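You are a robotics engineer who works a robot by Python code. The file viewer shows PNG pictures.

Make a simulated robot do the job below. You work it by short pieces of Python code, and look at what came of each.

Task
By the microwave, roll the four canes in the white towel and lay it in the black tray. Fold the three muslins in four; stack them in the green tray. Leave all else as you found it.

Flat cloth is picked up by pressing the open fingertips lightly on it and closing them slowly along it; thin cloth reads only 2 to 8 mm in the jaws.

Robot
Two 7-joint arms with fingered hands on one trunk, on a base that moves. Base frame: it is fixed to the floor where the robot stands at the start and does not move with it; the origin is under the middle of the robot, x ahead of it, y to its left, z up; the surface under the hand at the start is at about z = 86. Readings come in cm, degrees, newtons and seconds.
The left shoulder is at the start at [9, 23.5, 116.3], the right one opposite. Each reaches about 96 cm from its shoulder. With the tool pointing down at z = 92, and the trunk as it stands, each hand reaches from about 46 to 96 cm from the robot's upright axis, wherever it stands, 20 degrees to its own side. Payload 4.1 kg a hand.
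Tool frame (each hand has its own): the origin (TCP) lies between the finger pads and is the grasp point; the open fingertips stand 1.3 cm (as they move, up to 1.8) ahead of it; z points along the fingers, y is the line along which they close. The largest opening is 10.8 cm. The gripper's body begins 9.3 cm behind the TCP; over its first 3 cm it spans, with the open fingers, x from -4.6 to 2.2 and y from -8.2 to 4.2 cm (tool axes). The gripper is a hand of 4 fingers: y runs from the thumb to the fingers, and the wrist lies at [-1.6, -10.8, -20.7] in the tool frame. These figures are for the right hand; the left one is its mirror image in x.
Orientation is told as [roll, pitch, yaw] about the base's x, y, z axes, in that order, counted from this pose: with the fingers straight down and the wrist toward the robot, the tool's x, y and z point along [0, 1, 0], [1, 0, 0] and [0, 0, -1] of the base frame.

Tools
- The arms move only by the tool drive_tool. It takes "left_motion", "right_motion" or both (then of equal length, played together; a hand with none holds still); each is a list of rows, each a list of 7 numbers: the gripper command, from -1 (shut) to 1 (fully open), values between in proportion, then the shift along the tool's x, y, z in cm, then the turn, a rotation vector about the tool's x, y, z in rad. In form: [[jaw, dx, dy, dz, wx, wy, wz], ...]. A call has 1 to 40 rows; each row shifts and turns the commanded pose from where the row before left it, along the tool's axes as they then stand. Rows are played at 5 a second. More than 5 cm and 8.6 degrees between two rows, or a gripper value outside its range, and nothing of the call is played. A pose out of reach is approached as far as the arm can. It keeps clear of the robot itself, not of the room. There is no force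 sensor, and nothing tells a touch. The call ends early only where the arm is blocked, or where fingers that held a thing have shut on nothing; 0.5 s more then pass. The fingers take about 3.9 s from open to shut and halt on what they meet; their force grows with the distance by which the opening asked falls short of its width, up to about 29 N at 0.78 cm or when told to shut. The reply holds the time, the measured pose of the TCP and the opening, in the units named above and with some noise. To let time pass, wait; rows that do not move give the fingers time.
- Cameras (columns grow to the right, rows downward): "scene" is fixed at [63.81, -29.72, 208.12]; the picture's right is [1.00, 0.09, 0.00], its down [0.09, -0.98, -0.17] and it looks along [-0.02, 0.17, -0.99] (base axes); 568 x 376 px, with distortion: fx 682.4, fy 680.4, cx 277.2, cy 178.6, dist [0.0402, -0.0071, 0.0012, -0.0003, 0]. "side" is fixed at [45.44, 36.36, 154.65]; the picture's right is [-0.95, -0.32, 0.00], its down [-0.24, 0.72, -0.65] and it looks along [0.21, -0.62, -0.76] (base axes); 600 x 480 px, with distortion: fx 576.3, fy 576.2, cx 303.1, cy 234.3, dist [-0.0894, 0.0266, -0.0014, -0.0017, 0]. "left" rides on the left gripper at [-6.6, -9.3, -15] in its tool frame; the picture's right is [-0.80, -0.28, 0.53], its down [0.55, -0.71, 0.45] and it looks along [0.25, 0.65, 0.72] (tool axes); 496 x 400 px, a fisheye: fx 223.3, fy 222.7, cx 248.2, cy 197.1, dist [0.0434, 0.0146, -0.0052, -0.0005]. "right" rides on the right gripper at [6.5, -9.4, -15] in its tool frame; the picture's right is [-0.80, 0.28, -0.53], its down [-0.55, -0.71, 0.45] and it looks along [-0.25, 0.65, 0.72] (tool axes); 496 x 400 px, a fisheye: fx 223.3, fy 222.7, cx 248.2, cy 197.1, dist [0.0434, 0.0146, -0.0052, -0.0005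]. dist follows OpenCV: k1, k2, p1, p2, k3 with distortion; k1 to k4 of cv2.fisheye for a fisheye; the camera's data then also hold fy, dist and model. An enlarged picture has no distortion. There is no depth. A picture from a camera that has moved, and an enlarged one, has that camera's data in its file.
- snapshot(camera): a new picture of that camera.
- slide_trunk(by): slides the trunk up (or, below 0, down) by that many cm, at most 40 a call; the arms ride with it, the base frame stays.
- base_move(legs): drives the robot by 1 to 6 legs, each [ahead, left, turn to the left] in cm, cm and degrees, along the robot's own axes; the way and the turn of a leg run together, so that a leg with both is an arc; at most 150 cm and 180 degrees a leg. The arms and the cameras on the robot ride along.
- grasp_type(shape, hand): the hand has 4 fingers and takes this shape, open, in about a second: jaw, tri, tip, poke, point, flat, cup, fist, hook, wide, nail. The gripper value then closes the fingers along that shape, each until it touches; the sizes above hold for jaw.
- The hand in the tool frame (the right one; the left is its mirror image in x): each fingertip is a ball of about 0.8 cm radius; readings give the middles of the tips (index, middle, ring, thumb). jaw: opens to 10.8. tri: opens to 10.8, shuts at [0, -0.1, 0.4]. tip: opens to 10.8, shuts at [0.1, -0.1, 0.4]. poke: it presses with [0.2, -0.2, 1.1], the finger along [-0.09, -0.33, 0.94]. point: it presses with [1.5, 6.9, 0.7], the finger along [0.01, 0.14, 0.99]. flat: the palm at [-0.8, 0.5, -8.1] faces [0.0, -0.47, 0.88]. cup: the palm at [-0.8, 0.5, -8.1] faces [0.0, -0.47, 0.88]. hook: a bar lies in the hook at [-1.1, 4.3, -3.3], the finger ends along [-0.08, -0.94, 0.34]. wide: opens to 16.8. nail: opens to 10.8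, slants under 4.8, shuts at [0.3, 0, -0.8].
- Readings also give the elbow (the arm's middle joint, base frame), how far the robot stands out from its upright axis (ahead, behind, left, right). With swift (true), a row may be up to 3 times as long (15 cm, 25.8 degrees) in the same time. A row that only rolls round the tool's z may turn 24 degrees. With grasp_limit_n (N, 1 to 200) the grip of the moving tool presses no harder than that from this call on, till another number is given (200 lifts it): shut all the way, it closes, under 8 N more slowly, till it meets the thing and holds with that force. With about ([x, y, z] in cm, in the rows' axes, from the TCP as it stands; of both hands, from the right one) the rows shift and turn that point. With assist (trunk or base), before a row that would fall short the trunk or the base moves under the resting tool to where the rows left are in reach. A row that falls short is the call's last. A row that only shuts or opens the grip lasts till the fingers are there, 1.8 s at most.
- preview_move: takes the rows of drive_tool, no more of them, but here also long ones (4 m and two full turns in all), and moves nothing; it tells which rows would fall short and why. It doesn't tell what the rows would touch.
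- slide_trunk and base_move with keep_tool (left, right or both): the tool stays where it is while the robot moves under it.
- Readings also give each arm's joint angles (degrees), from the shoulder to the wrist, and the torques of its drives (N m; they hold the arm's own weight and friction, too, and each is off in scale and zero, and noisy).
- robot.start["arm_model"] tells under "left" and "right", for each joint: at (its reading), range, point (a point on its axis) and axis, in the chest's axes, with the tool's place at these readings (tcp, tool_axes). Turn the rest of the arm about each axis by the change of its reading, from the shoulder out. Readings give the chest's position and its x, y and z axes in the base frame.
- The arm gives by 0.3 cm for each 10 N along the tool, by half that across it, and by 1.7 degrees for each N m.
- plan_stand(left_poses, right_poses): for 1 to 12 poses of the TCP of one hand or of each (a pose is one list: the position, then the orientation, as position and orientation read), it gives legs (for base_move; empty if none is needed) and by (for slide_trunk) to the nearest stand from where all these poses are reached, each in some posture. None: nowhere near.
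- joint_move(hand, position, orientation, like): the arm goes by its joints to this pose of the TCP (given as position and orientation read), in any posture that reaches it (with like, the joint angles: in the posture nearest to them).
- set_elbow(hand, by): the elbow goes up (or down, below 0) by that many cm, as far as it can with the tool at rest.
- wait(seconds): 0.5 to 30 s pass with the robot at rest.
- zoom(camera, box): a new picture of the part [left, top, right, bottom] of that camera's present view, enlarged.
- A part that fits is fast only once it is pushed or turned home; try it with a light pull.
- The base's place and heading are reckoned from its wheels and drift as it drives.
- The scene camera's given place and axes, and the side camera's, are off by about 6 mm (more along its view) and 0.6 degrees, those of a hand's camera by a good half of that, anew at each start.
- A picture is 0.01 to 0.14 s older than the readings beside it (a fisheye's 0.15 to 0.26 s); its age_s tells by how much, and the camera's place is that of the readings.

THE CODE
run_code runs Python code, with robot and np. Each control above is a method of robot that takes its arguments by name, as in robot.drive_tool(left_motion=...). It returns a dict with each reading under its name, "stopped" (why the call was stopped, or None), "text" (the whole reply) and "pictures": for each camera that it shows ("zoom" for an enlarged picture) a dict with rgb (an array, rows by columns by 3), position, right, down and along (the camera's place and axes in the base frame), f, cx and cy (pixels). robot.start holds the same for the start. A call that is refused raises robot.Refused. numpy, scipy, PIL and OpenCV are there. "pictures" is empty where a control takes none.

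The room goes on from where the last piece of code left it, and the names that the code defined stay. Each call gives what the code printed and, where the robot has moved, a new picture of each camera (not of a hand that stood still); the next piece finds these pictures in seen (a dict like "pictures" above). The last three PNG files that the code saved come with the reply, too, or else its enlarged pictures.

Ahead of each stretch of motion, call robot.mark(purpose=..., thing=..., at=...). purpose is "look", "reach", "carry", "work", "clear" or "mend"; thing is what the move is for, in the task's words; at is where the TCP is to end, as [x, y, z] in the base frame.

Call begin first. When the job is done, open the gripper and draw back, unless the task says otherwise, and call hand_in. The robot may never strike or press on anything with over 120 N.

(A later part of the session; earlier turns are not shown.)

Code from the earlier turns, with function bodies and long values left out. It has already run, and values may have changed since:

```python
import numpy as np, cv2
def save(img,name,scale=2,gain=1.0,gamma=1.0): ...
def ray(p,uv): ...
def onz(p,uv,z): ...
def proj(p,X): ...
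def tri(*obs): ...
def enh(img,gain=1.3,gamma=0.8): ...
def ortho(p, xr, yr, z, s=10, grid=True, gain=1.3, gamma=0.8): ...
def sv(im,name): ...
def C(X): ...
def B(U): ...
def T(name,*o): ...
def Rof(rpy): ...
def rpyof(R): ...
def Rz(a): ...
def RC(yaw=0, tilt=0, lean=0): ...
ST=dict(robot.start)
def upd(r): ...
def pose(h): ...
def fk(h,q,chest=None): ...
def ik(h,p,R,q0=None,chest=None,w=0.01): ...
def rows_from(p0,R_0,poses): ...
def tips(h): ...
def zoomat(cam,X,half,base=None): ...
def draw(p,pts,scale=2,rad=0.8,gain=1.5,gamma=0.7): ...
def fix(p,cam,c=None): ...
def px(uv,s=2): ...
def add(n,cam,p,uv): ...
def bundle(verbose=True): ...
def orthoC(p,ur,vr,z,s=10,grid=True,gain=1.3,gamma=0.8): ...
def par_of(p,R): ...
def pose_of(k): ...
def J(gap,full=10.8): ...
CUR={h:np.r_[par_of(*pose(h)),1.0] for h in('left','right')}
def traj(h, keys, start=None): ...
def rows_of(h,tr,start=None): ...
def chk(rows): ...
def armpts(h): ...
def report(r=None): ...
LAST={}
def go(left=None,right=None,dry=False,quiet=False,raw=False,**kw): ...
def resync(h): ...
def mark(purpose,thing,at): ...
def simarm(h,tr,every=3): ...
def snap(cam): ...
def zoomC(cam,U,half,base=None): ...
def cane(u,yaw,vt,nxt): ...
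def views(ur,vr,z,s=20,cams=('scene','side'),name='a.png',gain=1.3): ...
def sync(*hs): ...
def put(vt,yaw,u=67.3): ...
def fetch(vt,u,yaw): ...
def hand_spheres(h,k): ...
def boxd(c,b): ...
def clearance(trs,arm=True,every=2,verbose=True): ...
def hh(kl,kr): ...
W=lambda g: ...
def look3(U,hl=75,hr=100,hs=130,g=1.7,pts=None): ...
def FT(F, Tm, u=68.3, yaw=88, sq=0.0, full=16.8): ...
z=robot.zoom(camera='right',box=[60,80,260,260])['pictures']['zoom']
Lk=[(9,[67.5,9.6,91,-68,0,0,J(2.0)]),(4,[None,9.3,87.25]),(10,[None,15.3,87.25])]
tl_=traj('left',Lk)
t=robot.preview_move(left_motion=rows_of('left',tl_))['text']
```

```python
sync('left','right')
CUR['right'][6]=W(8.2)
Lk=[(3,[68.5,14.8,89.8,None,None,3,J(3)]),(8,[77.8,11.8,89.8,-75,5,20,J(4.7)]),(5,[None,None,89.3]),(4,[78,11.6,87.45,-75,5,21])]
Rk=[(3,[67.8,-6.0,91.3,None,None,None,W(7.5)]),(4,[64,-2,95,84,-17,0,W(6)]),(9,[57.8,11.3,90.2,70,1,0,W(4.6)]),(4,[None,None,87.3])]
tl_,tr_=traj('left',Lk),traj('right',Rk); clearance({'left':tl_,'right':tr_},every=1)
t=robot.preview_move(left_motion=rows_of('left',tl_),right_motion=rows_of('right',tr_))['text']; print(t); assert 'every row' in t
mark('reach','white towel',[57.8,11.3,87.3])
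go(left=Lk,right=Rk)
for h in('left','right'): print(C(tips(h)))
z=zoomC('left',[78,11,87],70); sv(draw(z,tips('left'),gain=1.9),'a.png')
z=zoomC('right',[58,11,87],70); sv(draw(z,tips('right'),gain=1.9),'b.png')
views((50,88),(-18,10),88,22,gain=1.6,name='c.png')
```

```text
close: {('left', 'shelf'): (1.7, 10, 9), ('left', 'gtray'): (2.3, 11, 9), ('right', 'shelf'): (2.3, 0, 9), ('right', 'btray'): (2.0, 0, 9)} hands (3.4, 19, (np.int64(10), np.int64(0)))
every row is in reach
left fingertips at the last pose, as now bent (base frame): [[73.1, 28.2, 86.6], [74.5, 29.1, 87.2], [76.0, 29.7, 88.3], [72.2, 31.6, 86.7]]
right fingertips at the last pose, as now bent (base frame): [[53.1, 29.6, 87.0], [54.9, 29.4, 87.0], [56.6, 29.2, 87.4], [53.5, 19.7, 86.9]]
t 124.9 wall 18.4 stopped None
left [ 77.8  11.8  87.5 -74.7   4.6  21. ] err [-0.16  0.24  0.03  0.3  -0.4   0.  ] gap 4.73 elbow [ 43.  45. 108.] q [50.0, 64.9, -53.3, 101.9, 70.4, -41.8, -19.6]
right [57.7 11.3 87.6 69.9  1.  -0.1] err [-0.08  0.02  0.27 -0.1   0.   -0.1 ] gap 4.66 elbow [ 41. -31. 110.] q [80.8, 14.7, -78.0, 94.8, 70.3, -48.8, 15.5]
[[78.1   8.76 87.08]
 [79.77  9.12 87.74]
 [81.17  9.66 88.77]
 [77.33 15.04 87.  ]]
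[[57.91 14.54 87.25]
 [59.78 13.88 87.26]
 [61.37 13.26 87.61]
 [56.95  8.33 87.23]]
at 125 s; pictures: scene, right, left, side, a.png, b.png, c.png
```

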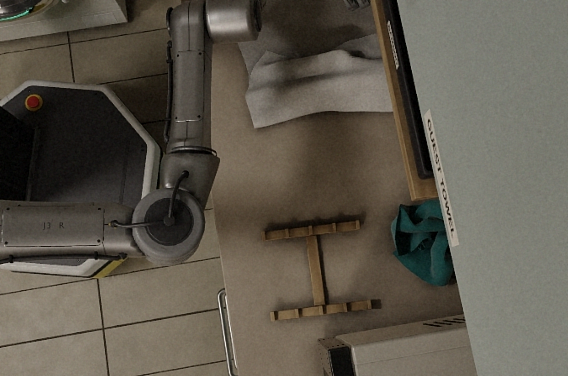

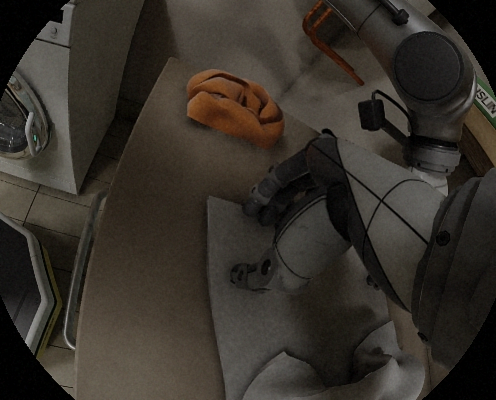

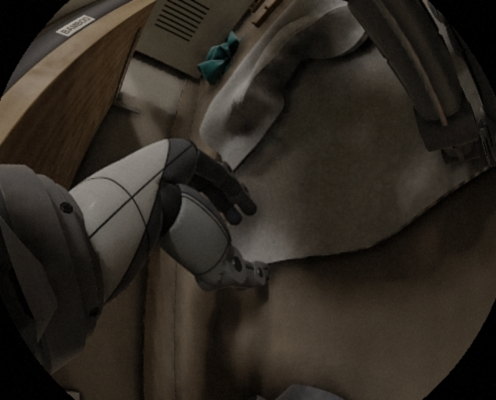

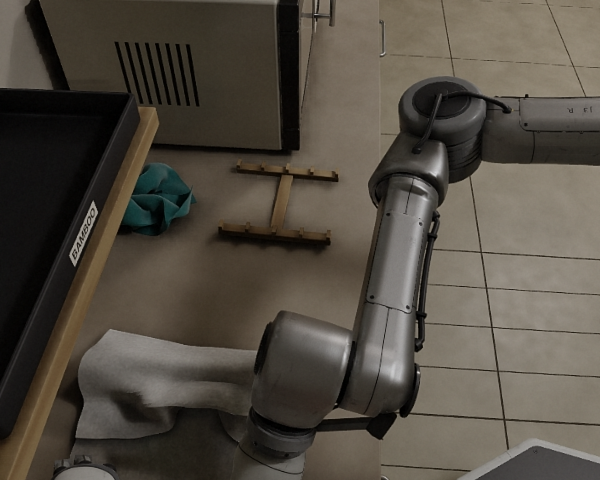

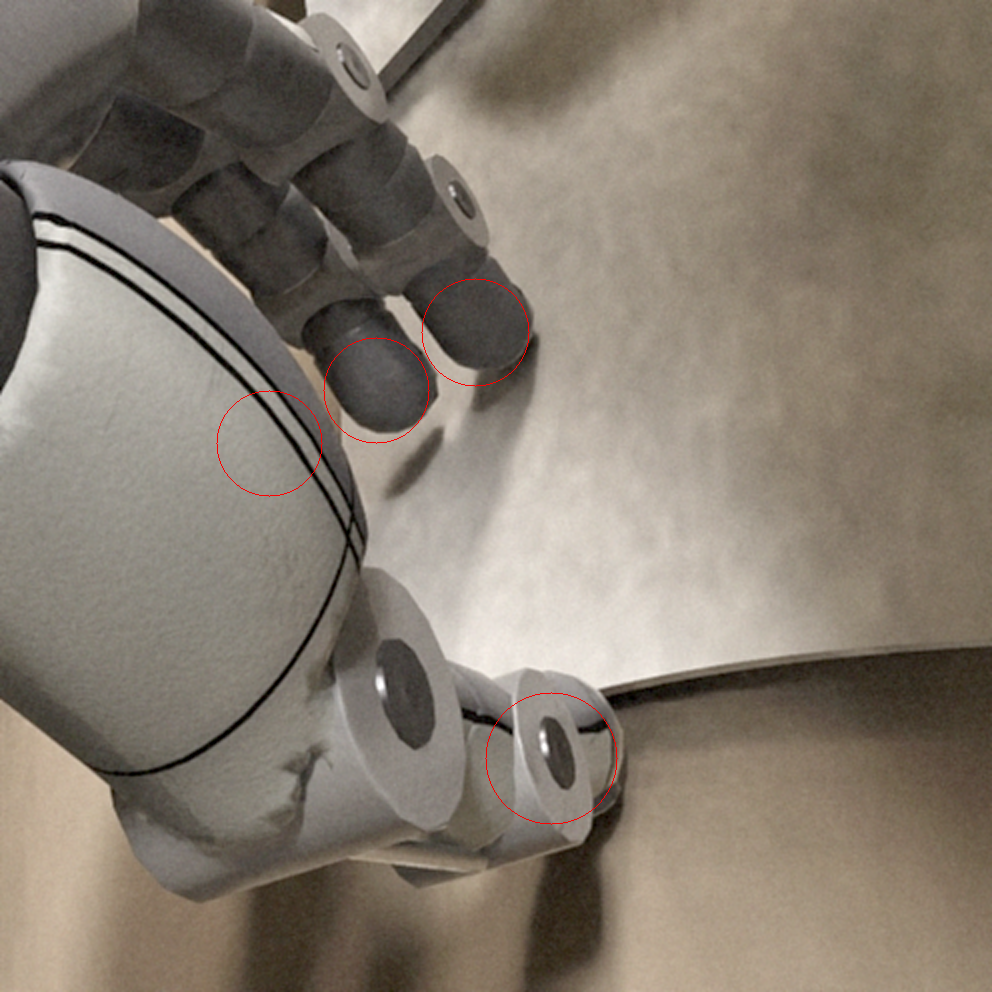

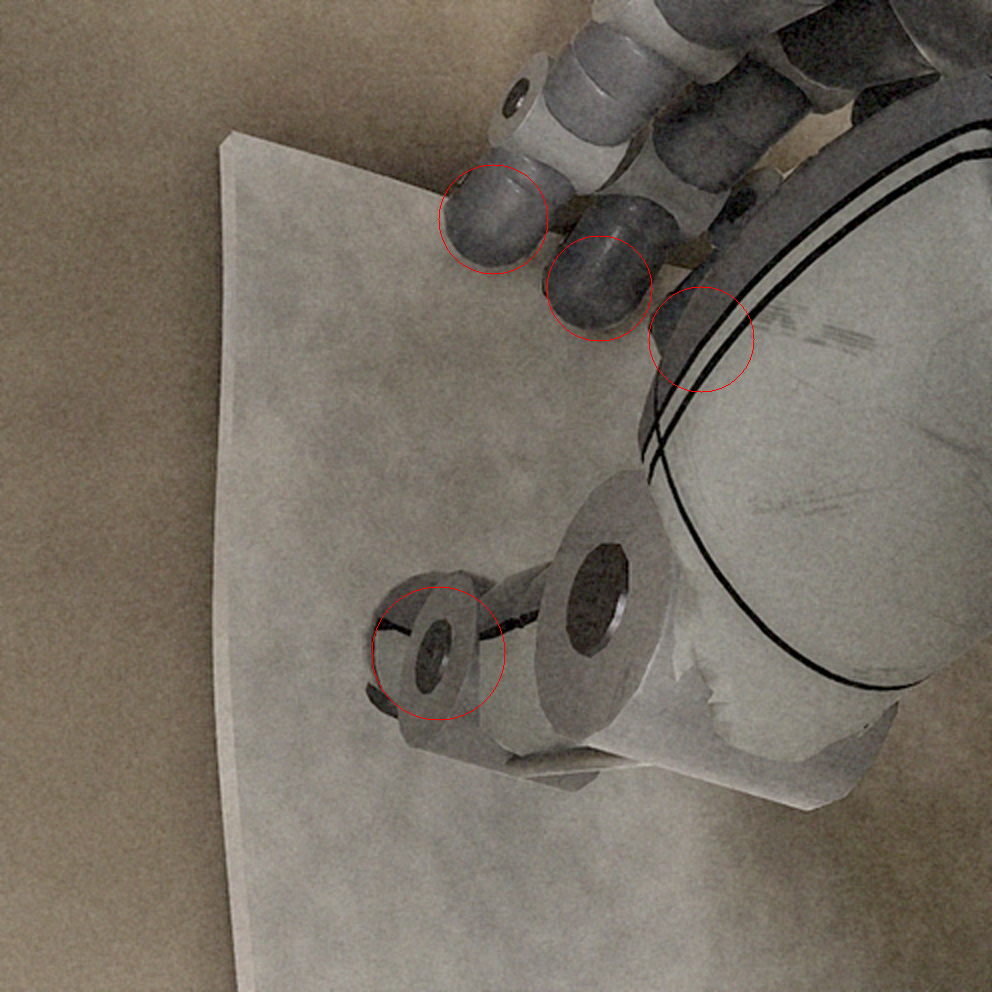

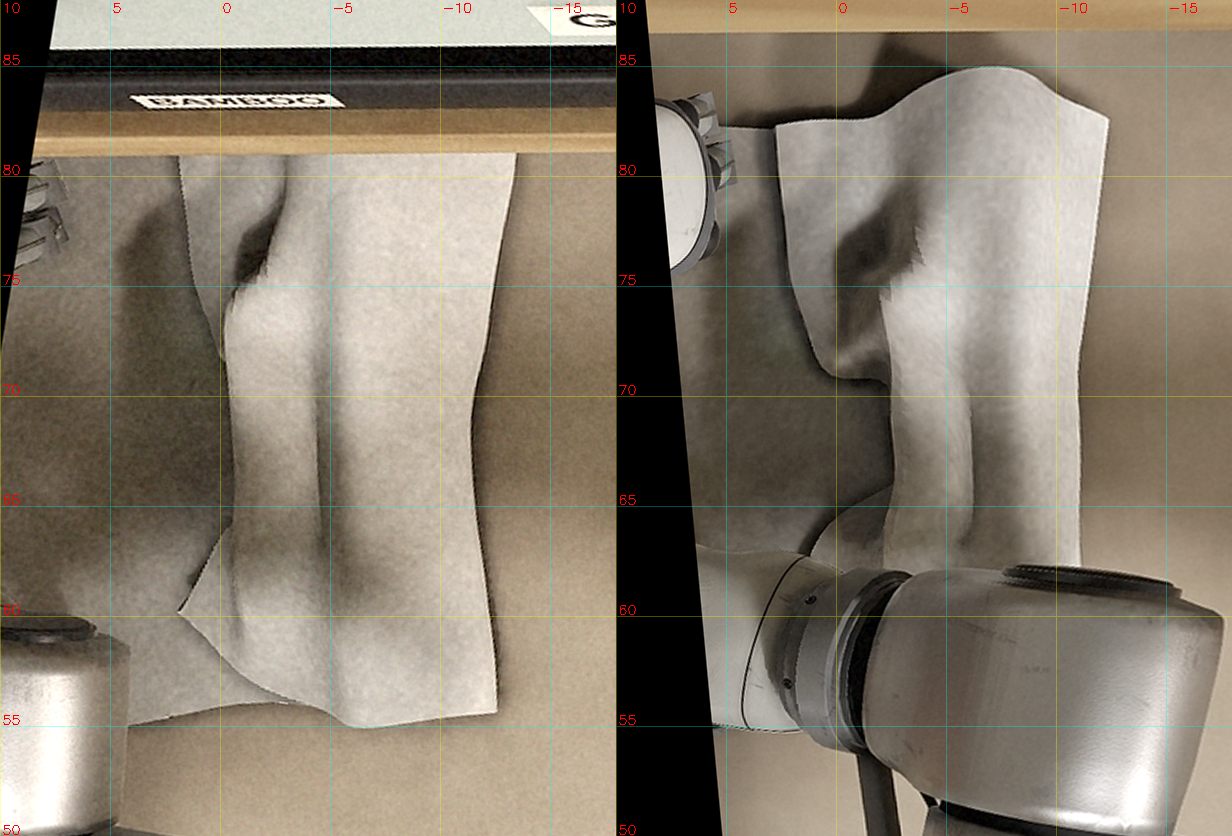

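```python
print(CUR)
report()
views((46,90),(-35,30),86.4,10,name='a.png')
```

```text
{'left': array([ 78.        ,  11.6       ,  87.45      , -75.        ,
         5.        ,  21.        ,  -0.12962963]), 'right': array([57.8       , 11.3       , 87.3       , 70.        ,  1.        ,
        0.        , -0.45238095])}
left [ 77.8  11.8  87.5 -74.7   4.6  21. ] err [-0.16  0.24  0.03  0.3  -0.4   0.  ] gap 4.73 elbow [ 43.  45. 108.] q [50.0, 64.9, -53.3, 101.9, 70.4, -41.8, -19.6]
right [57.7 11.3 87.6 69.9  1.  -0.1] err [-0.08  0.02  0.27 -0.1   0.   -0.1 ] gap 4.66 elbow [ 41. -31. 110.] q [80.8, 14.7, -78.0, 94.8, 70.3, -48.8, 15.5]
at 125 s; pictures: a.png
```

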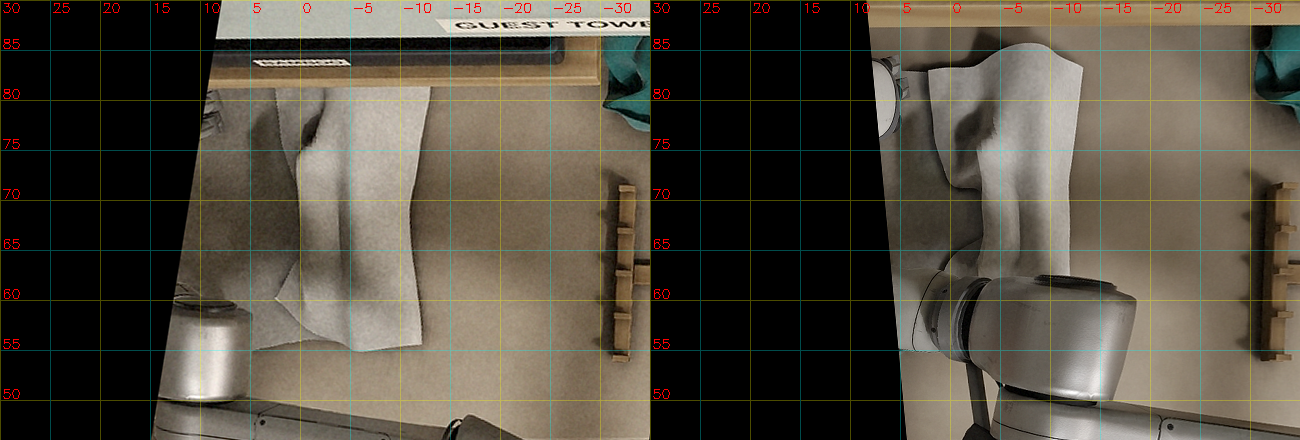

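```python
print(C(tips('left')).round(1)); print(C(tips('right')).round(1))
pts=np.vstack([tips('right'),tips('left')])
z=zoomC('left',[78,11,86.5],90); sv(draw(z,pts,gain=1.7),'a.png'); LAST['zl']=z
z=zoomC('right',[58,11,86.5],90); sv(draw(z,pts,gain=1.7),'b.png'); LAST['zr']=z
l=snap('left'); r=snap('right')
sv(np.hstack([cv2.resize(enh(l['rgb'],1.5,0.7),None,fx=1.5,fy=1.5),cv2.resize(enh(r['rgb'],1.5,0.7),None,fx=1.5,fy=1.5)]),'c.png')
```

```text
[[78.1  8.8 87.1]
 [79.8  9.1 87.7]
 [81.2  9.7 88.8]
 [77.3 15.  87. ]]
[[57.9 14.5 87.2]
 [59.8 13.9 87.3]
 [61.4 13.3 87.6]
 [57.   8.3 87.2]]
at 125 s; pictures: a.png, b.png, c.png
```

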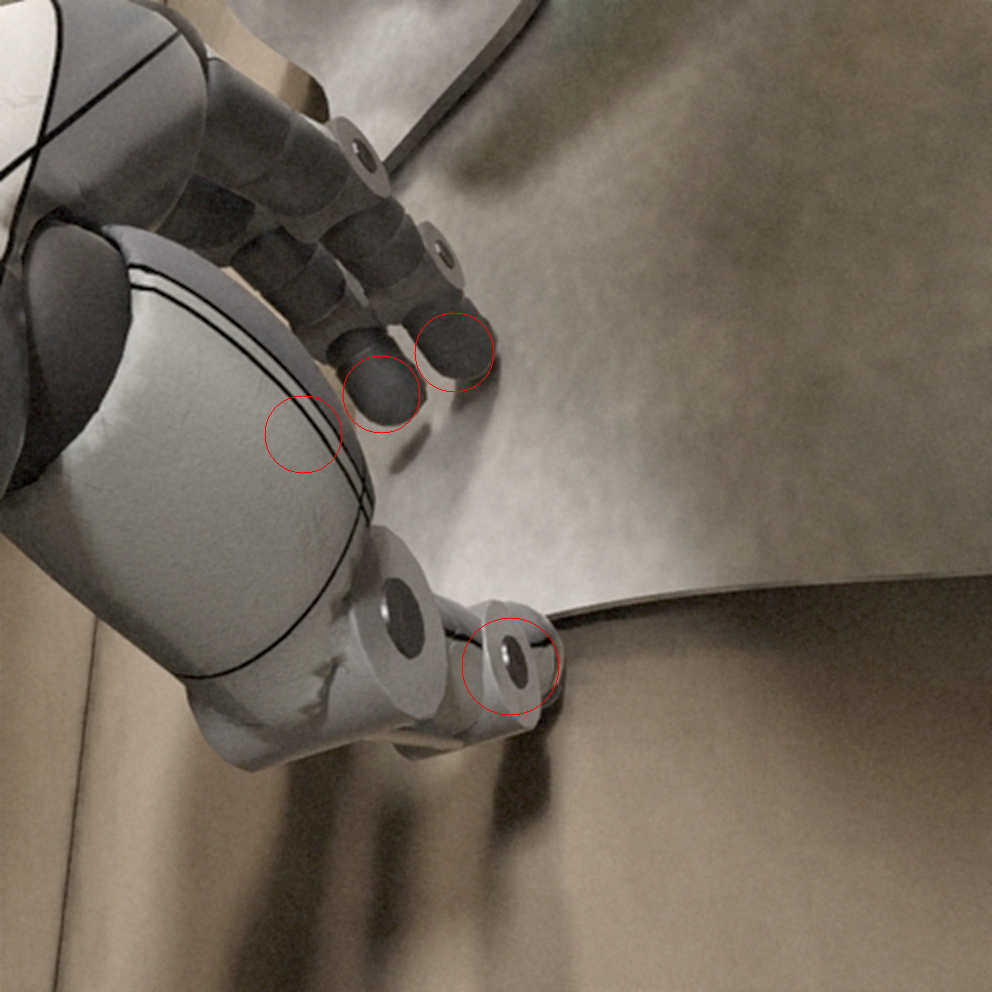

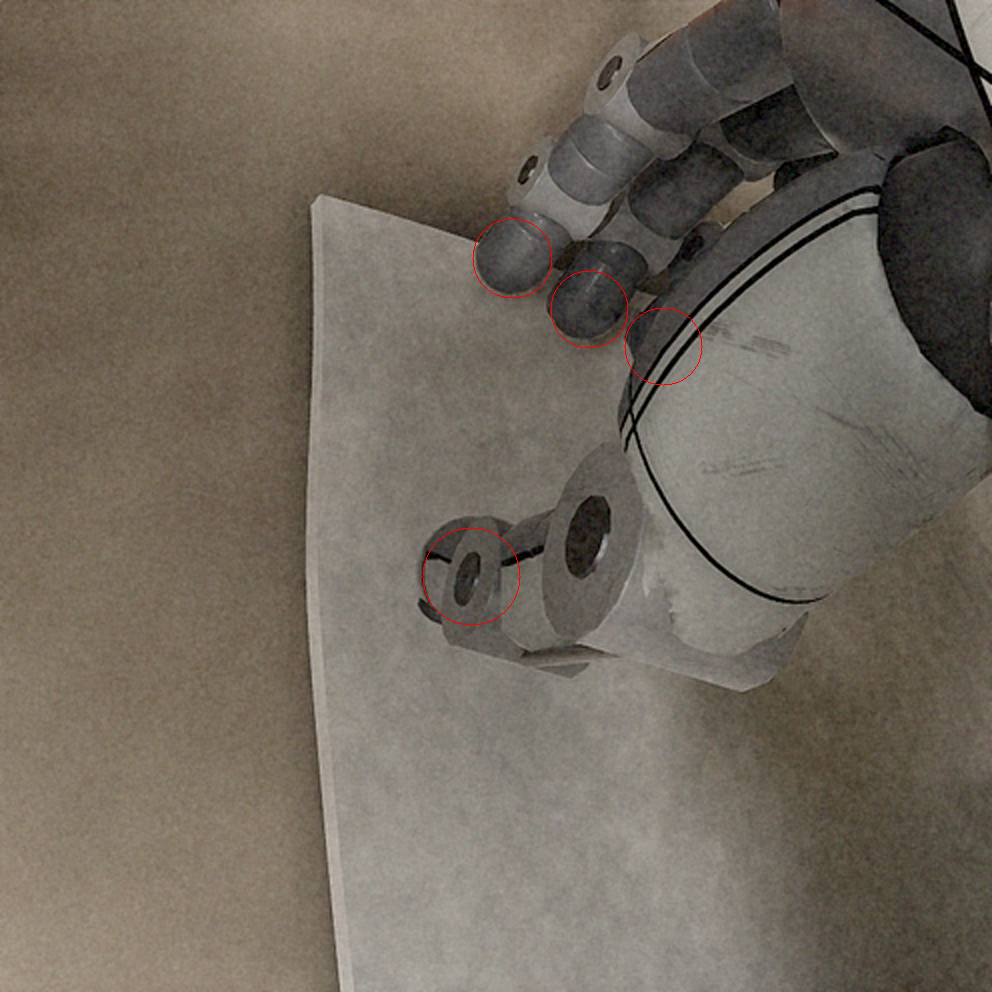

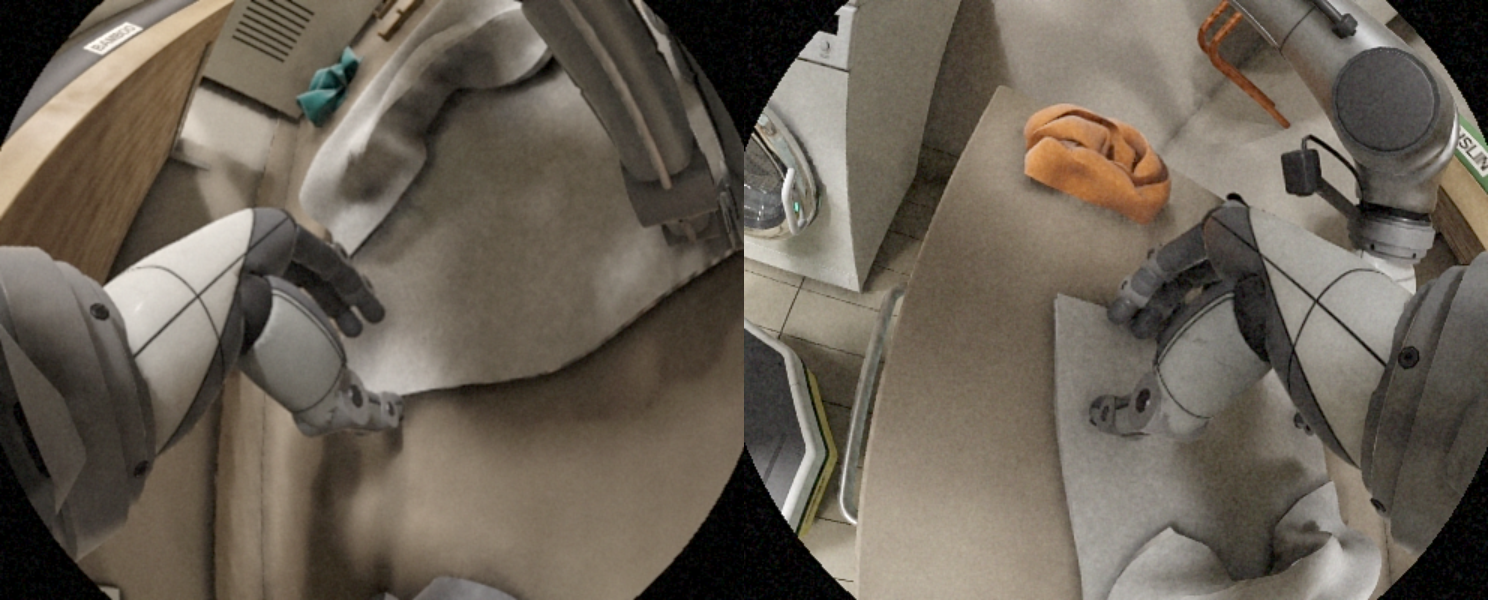

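```python
mark('work','white towel',[78,9,91])
go(left=[(10,[78.6,9.4,87.35,-75,5,21,-1]),(2,[78.6,9.4,87.35]),(4,[78,8.5,91.5])],
   right=[(10,[57.0,9.1,87.3,70,1,0,-1]),(2,[57.0,9.1,87.3]),(4,[57,8.3,91.5])],grasp_limit_n=200)
pts=np.vstack([tips('right'),tips('left')])
z=zoomC('left',[78,8.5,90],110); sv(draw(z,pts,gain=1.7),'a.png'); LAST['zl']=z
z=zoomC('right',[57,8.3,90],110); sv(draw(z,pts,gain=1.7),'b.png'); LAST['zr']=z
z=zoomC('side',[69,-2,88],150); sv(draw(z,pts,gain=1.5),'c.png'); LAST['zs']=z
```

```text
t 129.4 wall 35.7 stopped stopped in row 16 (right hand): the held thing left the tool; the commanded pose is now the measured one
time: 129.4
left_position: [73.67, 26.93, 91.14]
left_orientation: [20.9, -4.4, -61.0]
left_finger_gap: 0.38
left_shape: jaw
left_fingertips: [[-0.81, 1.01, 0.39], [0.98, 1.11, 0.39], [2.77, 0.44, 0.11], [-0.11, -0.68, 0.22]]
left_joint angles: [54.2, 63.2, -52.8, 103.1, 69.4, -46.6, -15.4]
left_joint torques: [20.75, 9.61, 13.15, 1.22, -1.19, 1.08, 0.26]
left_elbow: [32.9, 52.8, 109.1]
right_position: [53.31, 21.55, 91.55]
right_orientation: [0.1, -1.0, 83.6]
right_finger_gap: 0.0
right_shape: wide
right_fingertips: [[0.89, 0.59, 0.45], [-1.03, 0.32, 0.45], [-2.75, 0.37, 0.04], [0.24, -0.44, 0.26]]
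right_joint angles: [82.4, 20.4, -75.1, 101.5, 73.1, -51.6, 16.3]
right_joint torques: [21.52, 3.64, 10.89, 1.02, -1.04, 0.63, 0.14]
right_elbow: [47.3, -23.8, 112.4]
left joints allow a turn about the tool's z of: [170.0, -30.0]
right joints allow a turn about the tool's z of: [110.0, -90.0]
trunk travel left (down, up): [-65.6, 28.4]
robot x, y, heading: [-0.04, 0.15, -0.2]
stands out: [78.0, 29.0, 61.0, 32.0]
chest position: [0.53, 0.21, 114.94]
chest axes: [[1.0, 0.0002, -0.0046], [-0.0002, 1.0, -0.0018], [0.0046, 0.0018, 1.0]]
stopped in row 16 (right hand): the held thing left the tool; the commanded pose is now the measured one
left [ 78.    8.7  91.1 -74.7   4.4  20.9] err [-0.05  0.22 -0.36  0.3  -0.6  -0.1 ] gap 0.38 elbow [ 44.  44. 109.] q [54.2, 63.2, -52.8, 103.1, 69.4, -46.6, -15.4]
right [56.9  8.3 91.6 69.9  1.   0.1] err [-0.1   0.01  0.05 -0.1   0.    0.1 ] gap 0.0 elbow [ 40. -34. 112.] q [82.4, 20.4, -75.1, 101.5, 73.1, -51.6, 16.3]
Traceback (most recent call last):
  File "code59", line 2, in <module>
    go(left=[(10,[78.6,9.4,87.35,-75,5,21,-1]),(2,[78.6,9.4,87.35]),(4,[78,8.5,91.5])],
    ~~^^^^^^^^^^^^^^^^^^^^^^^^^^^^^^^^^^^^^^^^^^^^^^^^^^^^^^^^^^^^^^^^^^^^^^^^^^^^^^^^^
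  File "code12", line 52, in go
    if r['stopped']: print(r['text']); report(); raise Exception('stopped')
                                                 ^^^^^^^^^^^^^^^^^^^^^^^^^^
Exception: stopped
at 129 s; pictures: scene, right, left, side
```

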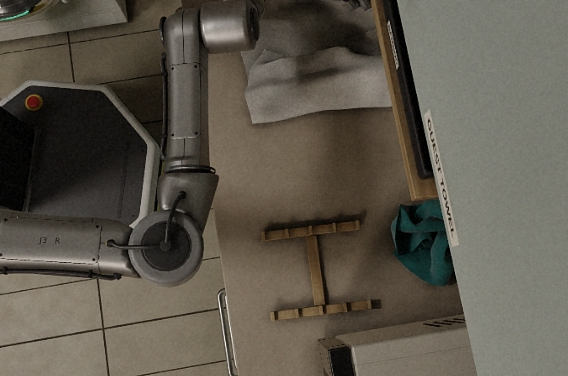

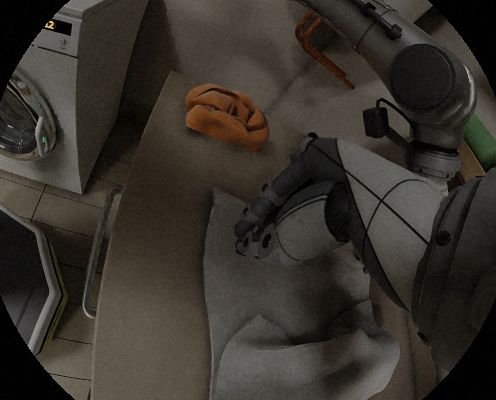

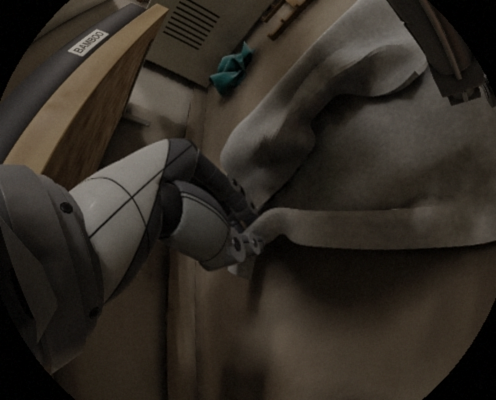

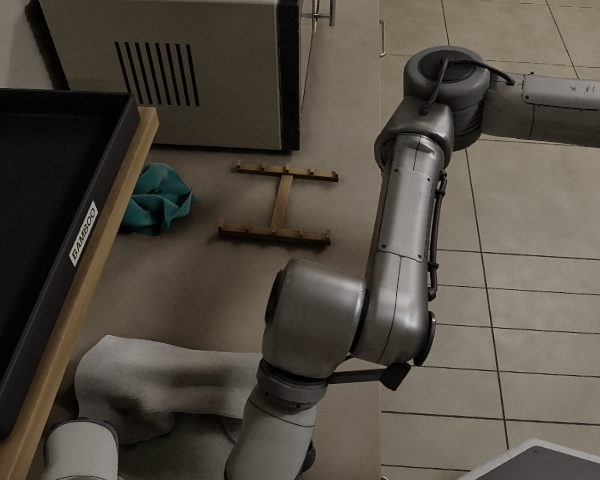

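```python
sync('left','right'); print(CUR)
pts=np.vstack([tips('right'),tips('left')])
z=zoomC('left',[78,8.5,90],110); sv(draw(z,pts,gain=1.7),'a.png'); LAST['zl']=z
z=zoomC('right',[57,8.3,88],110); sv(draw(z,pts,gain=1.7),'b.png'); LAST['zr']=z
sv(orthoC(z,(48,75),(-5,22),86.4,30,gain=1.8),'c.png')
```

```text
{'left': array([ 77.95207494,   8.71595158,  91.14      , -74.7       ,
         4.4       ,  20.9       ,  -1.        ]), 'right': array([56.89714563,  8.31104197, 91.55      , 69.9       ,  1.        ,
        0.1       , -1.        ])}
at 130 s; pictures: a.png, b.png, c.png
```

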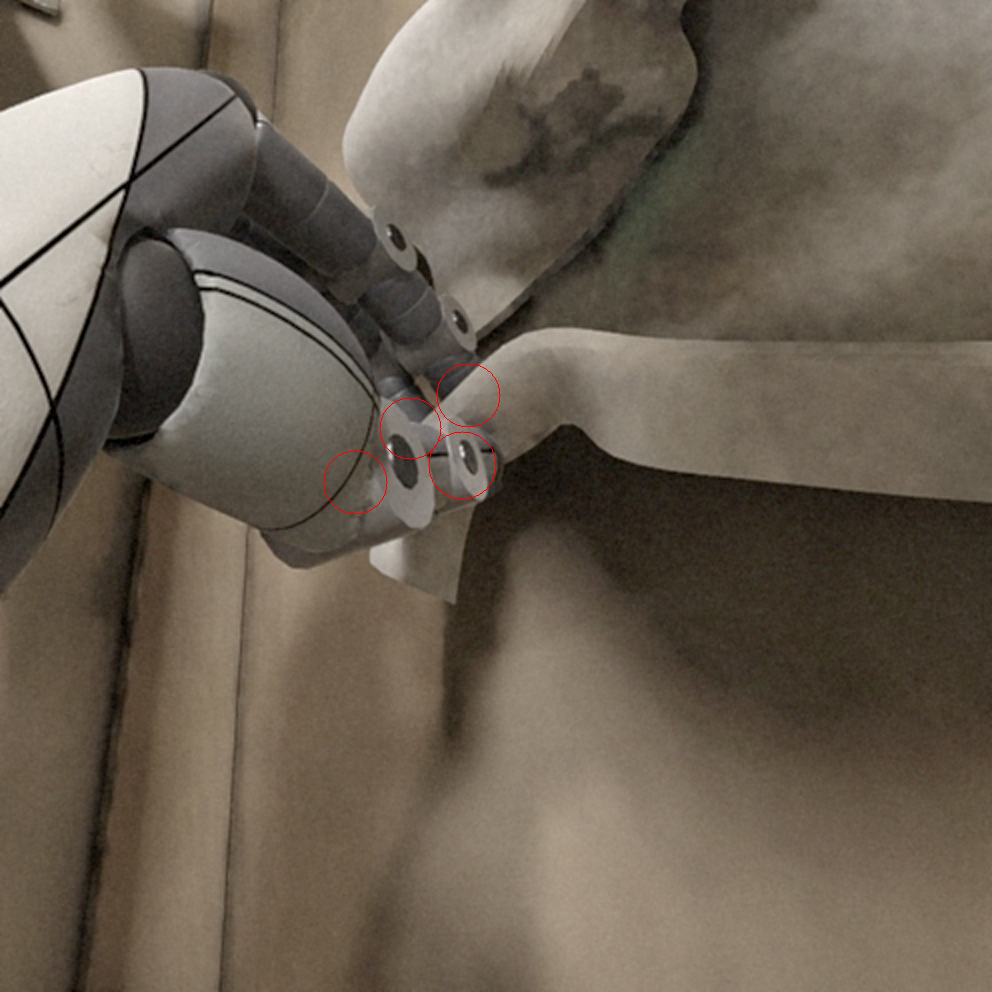

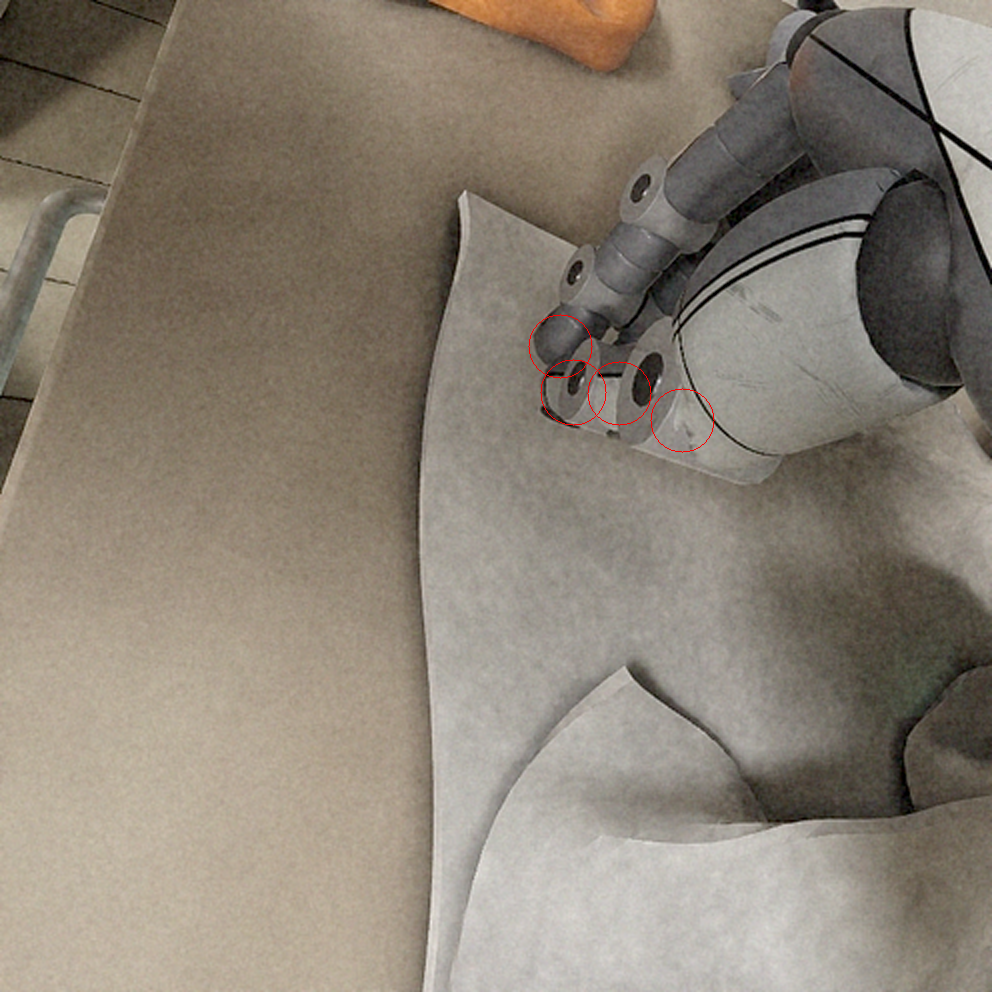

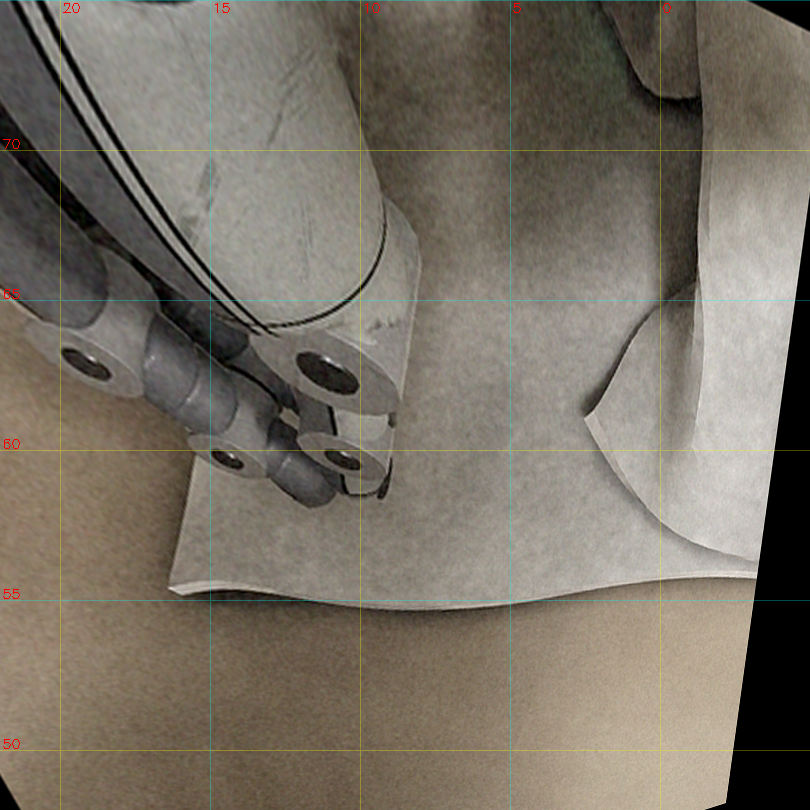

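```python
mark('mend','white towel',[58,11.3,87.2])
r=upd(robot.grasp_type(shape='jaw',hand='right')); CUR['right'][6]=1.0
print(r['stopped'],ST['right_finger_gap'])
go(right=[(7,[58,11.4,88.6,70,1,0,J(4.7)]),(3,[58,11.4,87.15]),(1,[58,11.4,87.15]),(11,[57.7,10.6,87.15,70,1,0,-1]),(3,[57.7,10.6,87.15])],grasp_limit_n=200)
print(ST['right_fingertips'])
pts=np.vstack([tips('right'),tips('left')])
z=zoomC('right',[57,10,88],100); sv(draw(z,pts,gain=1.7),'b.png'); LAST['zr']=z
```

```text
None 10.44
t 136.0 wall 37.4 stopped None
left [ 77.9   8.7  91.1 -74.7   4.4  20.9] err [-0.05  0.01 -0.01  0.    0.    0.  ] gap 0.31 elbow [ 44.  44. 109.] q [54.2, 63.1, -52.8, 103.0, 69.4, -46.5, -15.4]
right [57.8 10.7 87.6 69.9  1.3 -0.1] err [ 0.11  0.09  0.42 -0.1   0.3  -0.1 ] gap 0.0 elbow [ 41. -32. 110.] q [79.9, 15.6, -77.3, 95.7, 69.8, -49.3, 15.1]
[[0.94, 0.67, 0.45], [-1.01, 0.13, 0.45], [-2.72, -0.03, 0.01], [0.19, -0.39, 0.29]]
at 136 s; pictures: scene, right, side, b.png
```

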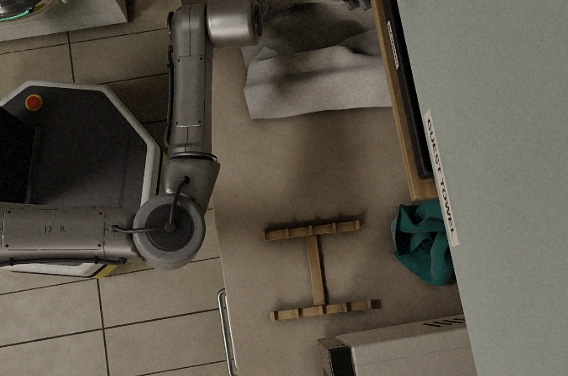

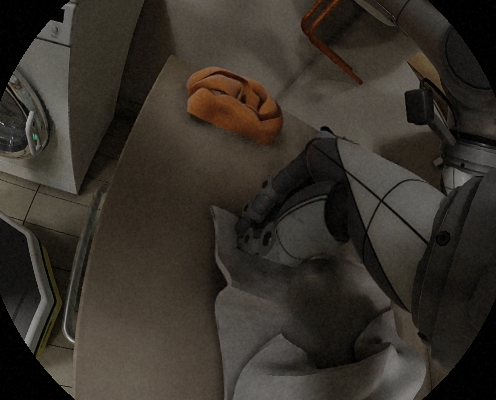

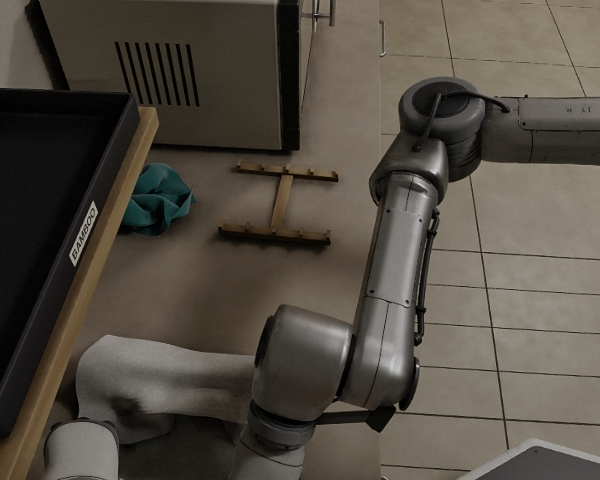

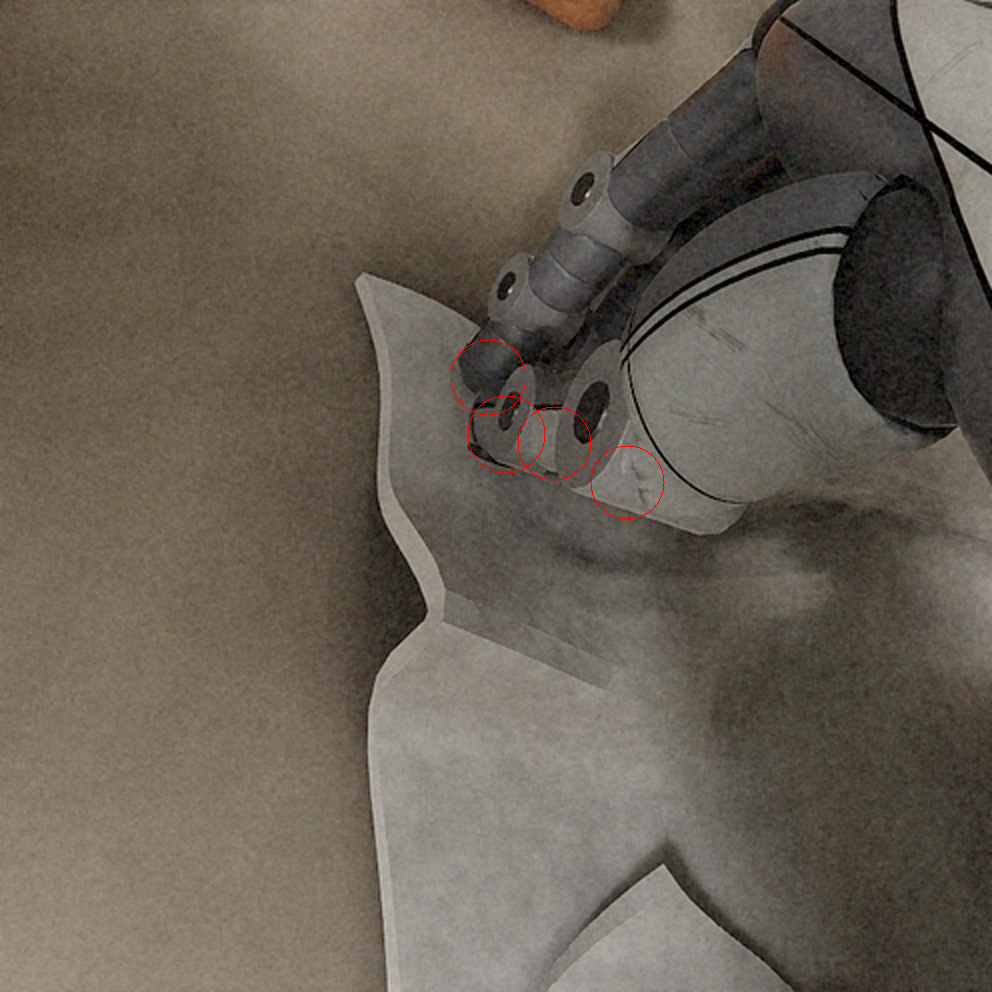

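```python
import linecache
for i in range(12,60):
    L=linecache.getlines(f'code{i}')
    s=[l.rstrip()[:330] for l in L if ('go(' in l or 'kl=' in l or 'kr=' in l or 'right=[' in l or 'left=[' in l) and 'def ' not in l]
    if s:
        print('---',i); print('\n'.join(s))
z=LAST['zr']; sv(orthoC(z,(48,75),(-5,22),86.4,30,gain=1.8),'c.png')
```

```text
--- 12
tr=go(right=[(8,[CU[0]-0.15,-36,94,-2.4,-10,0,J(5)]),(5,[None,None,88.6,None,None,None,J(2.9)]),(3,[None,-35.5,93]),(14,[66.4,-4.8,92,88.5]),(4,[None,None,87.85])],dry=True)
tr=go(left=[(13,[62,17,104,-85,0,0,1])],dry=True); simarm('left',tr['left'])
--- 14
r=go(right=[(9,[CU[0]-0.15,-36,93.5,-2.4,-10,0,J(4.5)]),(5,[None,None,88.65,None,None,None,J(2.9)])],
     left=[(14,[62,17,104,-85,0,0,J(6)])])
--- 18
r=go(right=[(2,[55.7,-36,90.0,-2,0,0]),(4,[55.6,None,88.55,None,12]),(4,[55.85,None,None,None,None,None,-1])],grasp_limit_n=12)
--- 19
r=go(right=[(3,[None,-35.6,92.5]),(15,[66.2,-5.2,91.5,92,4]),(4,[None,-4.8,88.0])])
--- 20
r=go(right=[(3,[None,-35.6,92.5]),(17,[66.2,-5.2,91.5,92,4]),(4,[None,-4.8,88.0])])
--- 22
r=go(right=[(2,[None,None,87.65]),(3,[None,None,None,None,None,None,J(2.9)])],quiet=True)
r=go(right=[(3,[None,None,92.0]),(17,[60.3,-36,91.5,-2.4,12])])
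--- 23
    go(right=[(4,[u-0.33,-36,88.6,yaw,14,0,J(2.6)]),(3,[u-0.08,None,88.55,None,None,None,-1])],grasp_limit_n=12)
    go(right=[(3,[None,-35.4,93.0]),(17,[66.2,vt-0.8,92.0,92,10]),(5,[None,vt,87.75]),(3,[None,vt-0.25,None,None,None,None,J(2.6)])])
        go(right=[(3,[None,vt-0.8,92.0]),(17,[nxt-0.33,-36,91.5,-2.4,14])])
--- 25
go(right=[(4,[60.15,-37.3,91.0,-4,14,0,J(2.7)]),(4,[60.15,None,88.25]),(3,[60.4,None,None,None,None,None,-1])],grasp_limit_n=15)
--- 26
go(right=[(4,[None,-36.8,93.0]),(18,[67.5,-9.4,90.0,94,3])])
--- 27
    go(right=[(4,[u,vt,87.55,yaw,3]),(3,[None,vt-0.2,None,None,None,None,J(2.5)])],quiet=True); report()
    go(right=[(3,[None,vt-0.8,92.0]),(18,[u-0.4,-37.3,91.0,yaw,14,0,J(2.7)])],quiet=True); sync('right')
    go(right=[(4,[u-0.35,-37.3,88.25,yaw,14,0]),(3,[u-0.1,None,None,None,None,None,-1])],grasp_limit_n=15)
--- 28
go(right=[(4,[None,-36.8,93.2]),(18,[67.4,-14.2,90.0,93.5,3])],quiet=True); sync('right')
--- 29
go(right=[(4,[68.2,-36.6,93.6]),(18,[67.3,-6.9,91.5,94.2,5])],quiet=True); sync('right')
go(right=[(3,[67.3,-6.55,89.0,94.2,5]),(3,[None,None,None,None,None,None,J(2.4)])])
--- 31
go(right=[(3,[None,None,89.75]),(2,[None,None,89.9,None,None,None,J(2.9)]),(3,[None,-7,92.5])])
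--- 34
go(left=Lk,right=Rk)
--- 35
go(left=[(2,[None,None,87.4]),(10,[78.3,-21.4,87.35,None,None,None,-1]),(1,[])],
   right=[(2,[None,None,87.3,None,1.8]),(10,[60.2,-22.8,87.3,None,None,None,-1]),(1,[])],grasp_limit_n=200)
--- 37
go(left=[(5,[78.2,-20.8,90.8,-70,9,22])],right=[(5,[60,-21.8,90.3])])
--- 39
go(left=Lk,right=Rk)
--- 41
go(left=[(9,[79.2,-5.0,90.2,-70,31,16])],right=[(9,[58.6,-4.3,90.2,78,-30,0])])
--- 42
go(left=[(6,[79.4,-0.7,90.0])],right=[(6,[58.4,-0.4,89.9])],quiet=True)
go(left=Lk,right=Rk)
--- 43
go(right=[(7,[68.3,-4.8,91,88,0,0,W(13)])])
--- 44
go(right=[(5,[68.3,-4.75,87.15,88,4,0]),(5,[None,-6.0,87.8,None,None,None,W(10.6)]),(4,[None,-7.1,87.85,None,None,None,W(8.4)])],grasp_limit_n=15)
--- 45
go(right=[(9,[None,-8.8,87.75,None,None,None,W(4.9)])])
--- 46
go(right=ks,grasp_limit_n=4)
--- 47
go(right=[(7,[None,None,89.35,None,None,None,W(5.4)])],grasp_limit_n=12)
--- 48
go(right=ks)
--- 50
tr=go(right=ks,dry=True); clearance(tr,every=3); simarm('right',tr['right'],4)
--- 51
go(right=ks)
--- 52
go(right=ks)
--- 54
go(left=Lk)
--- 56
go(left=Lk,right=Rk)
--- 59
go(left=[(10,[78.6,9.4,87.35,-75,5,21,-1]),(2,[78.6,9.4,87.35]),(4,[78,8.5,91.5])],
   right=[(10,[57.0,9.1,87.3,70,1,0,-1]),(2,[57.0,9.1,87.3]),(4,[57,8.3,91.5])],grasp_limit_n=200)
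at 136 s; pictures: c.png
```

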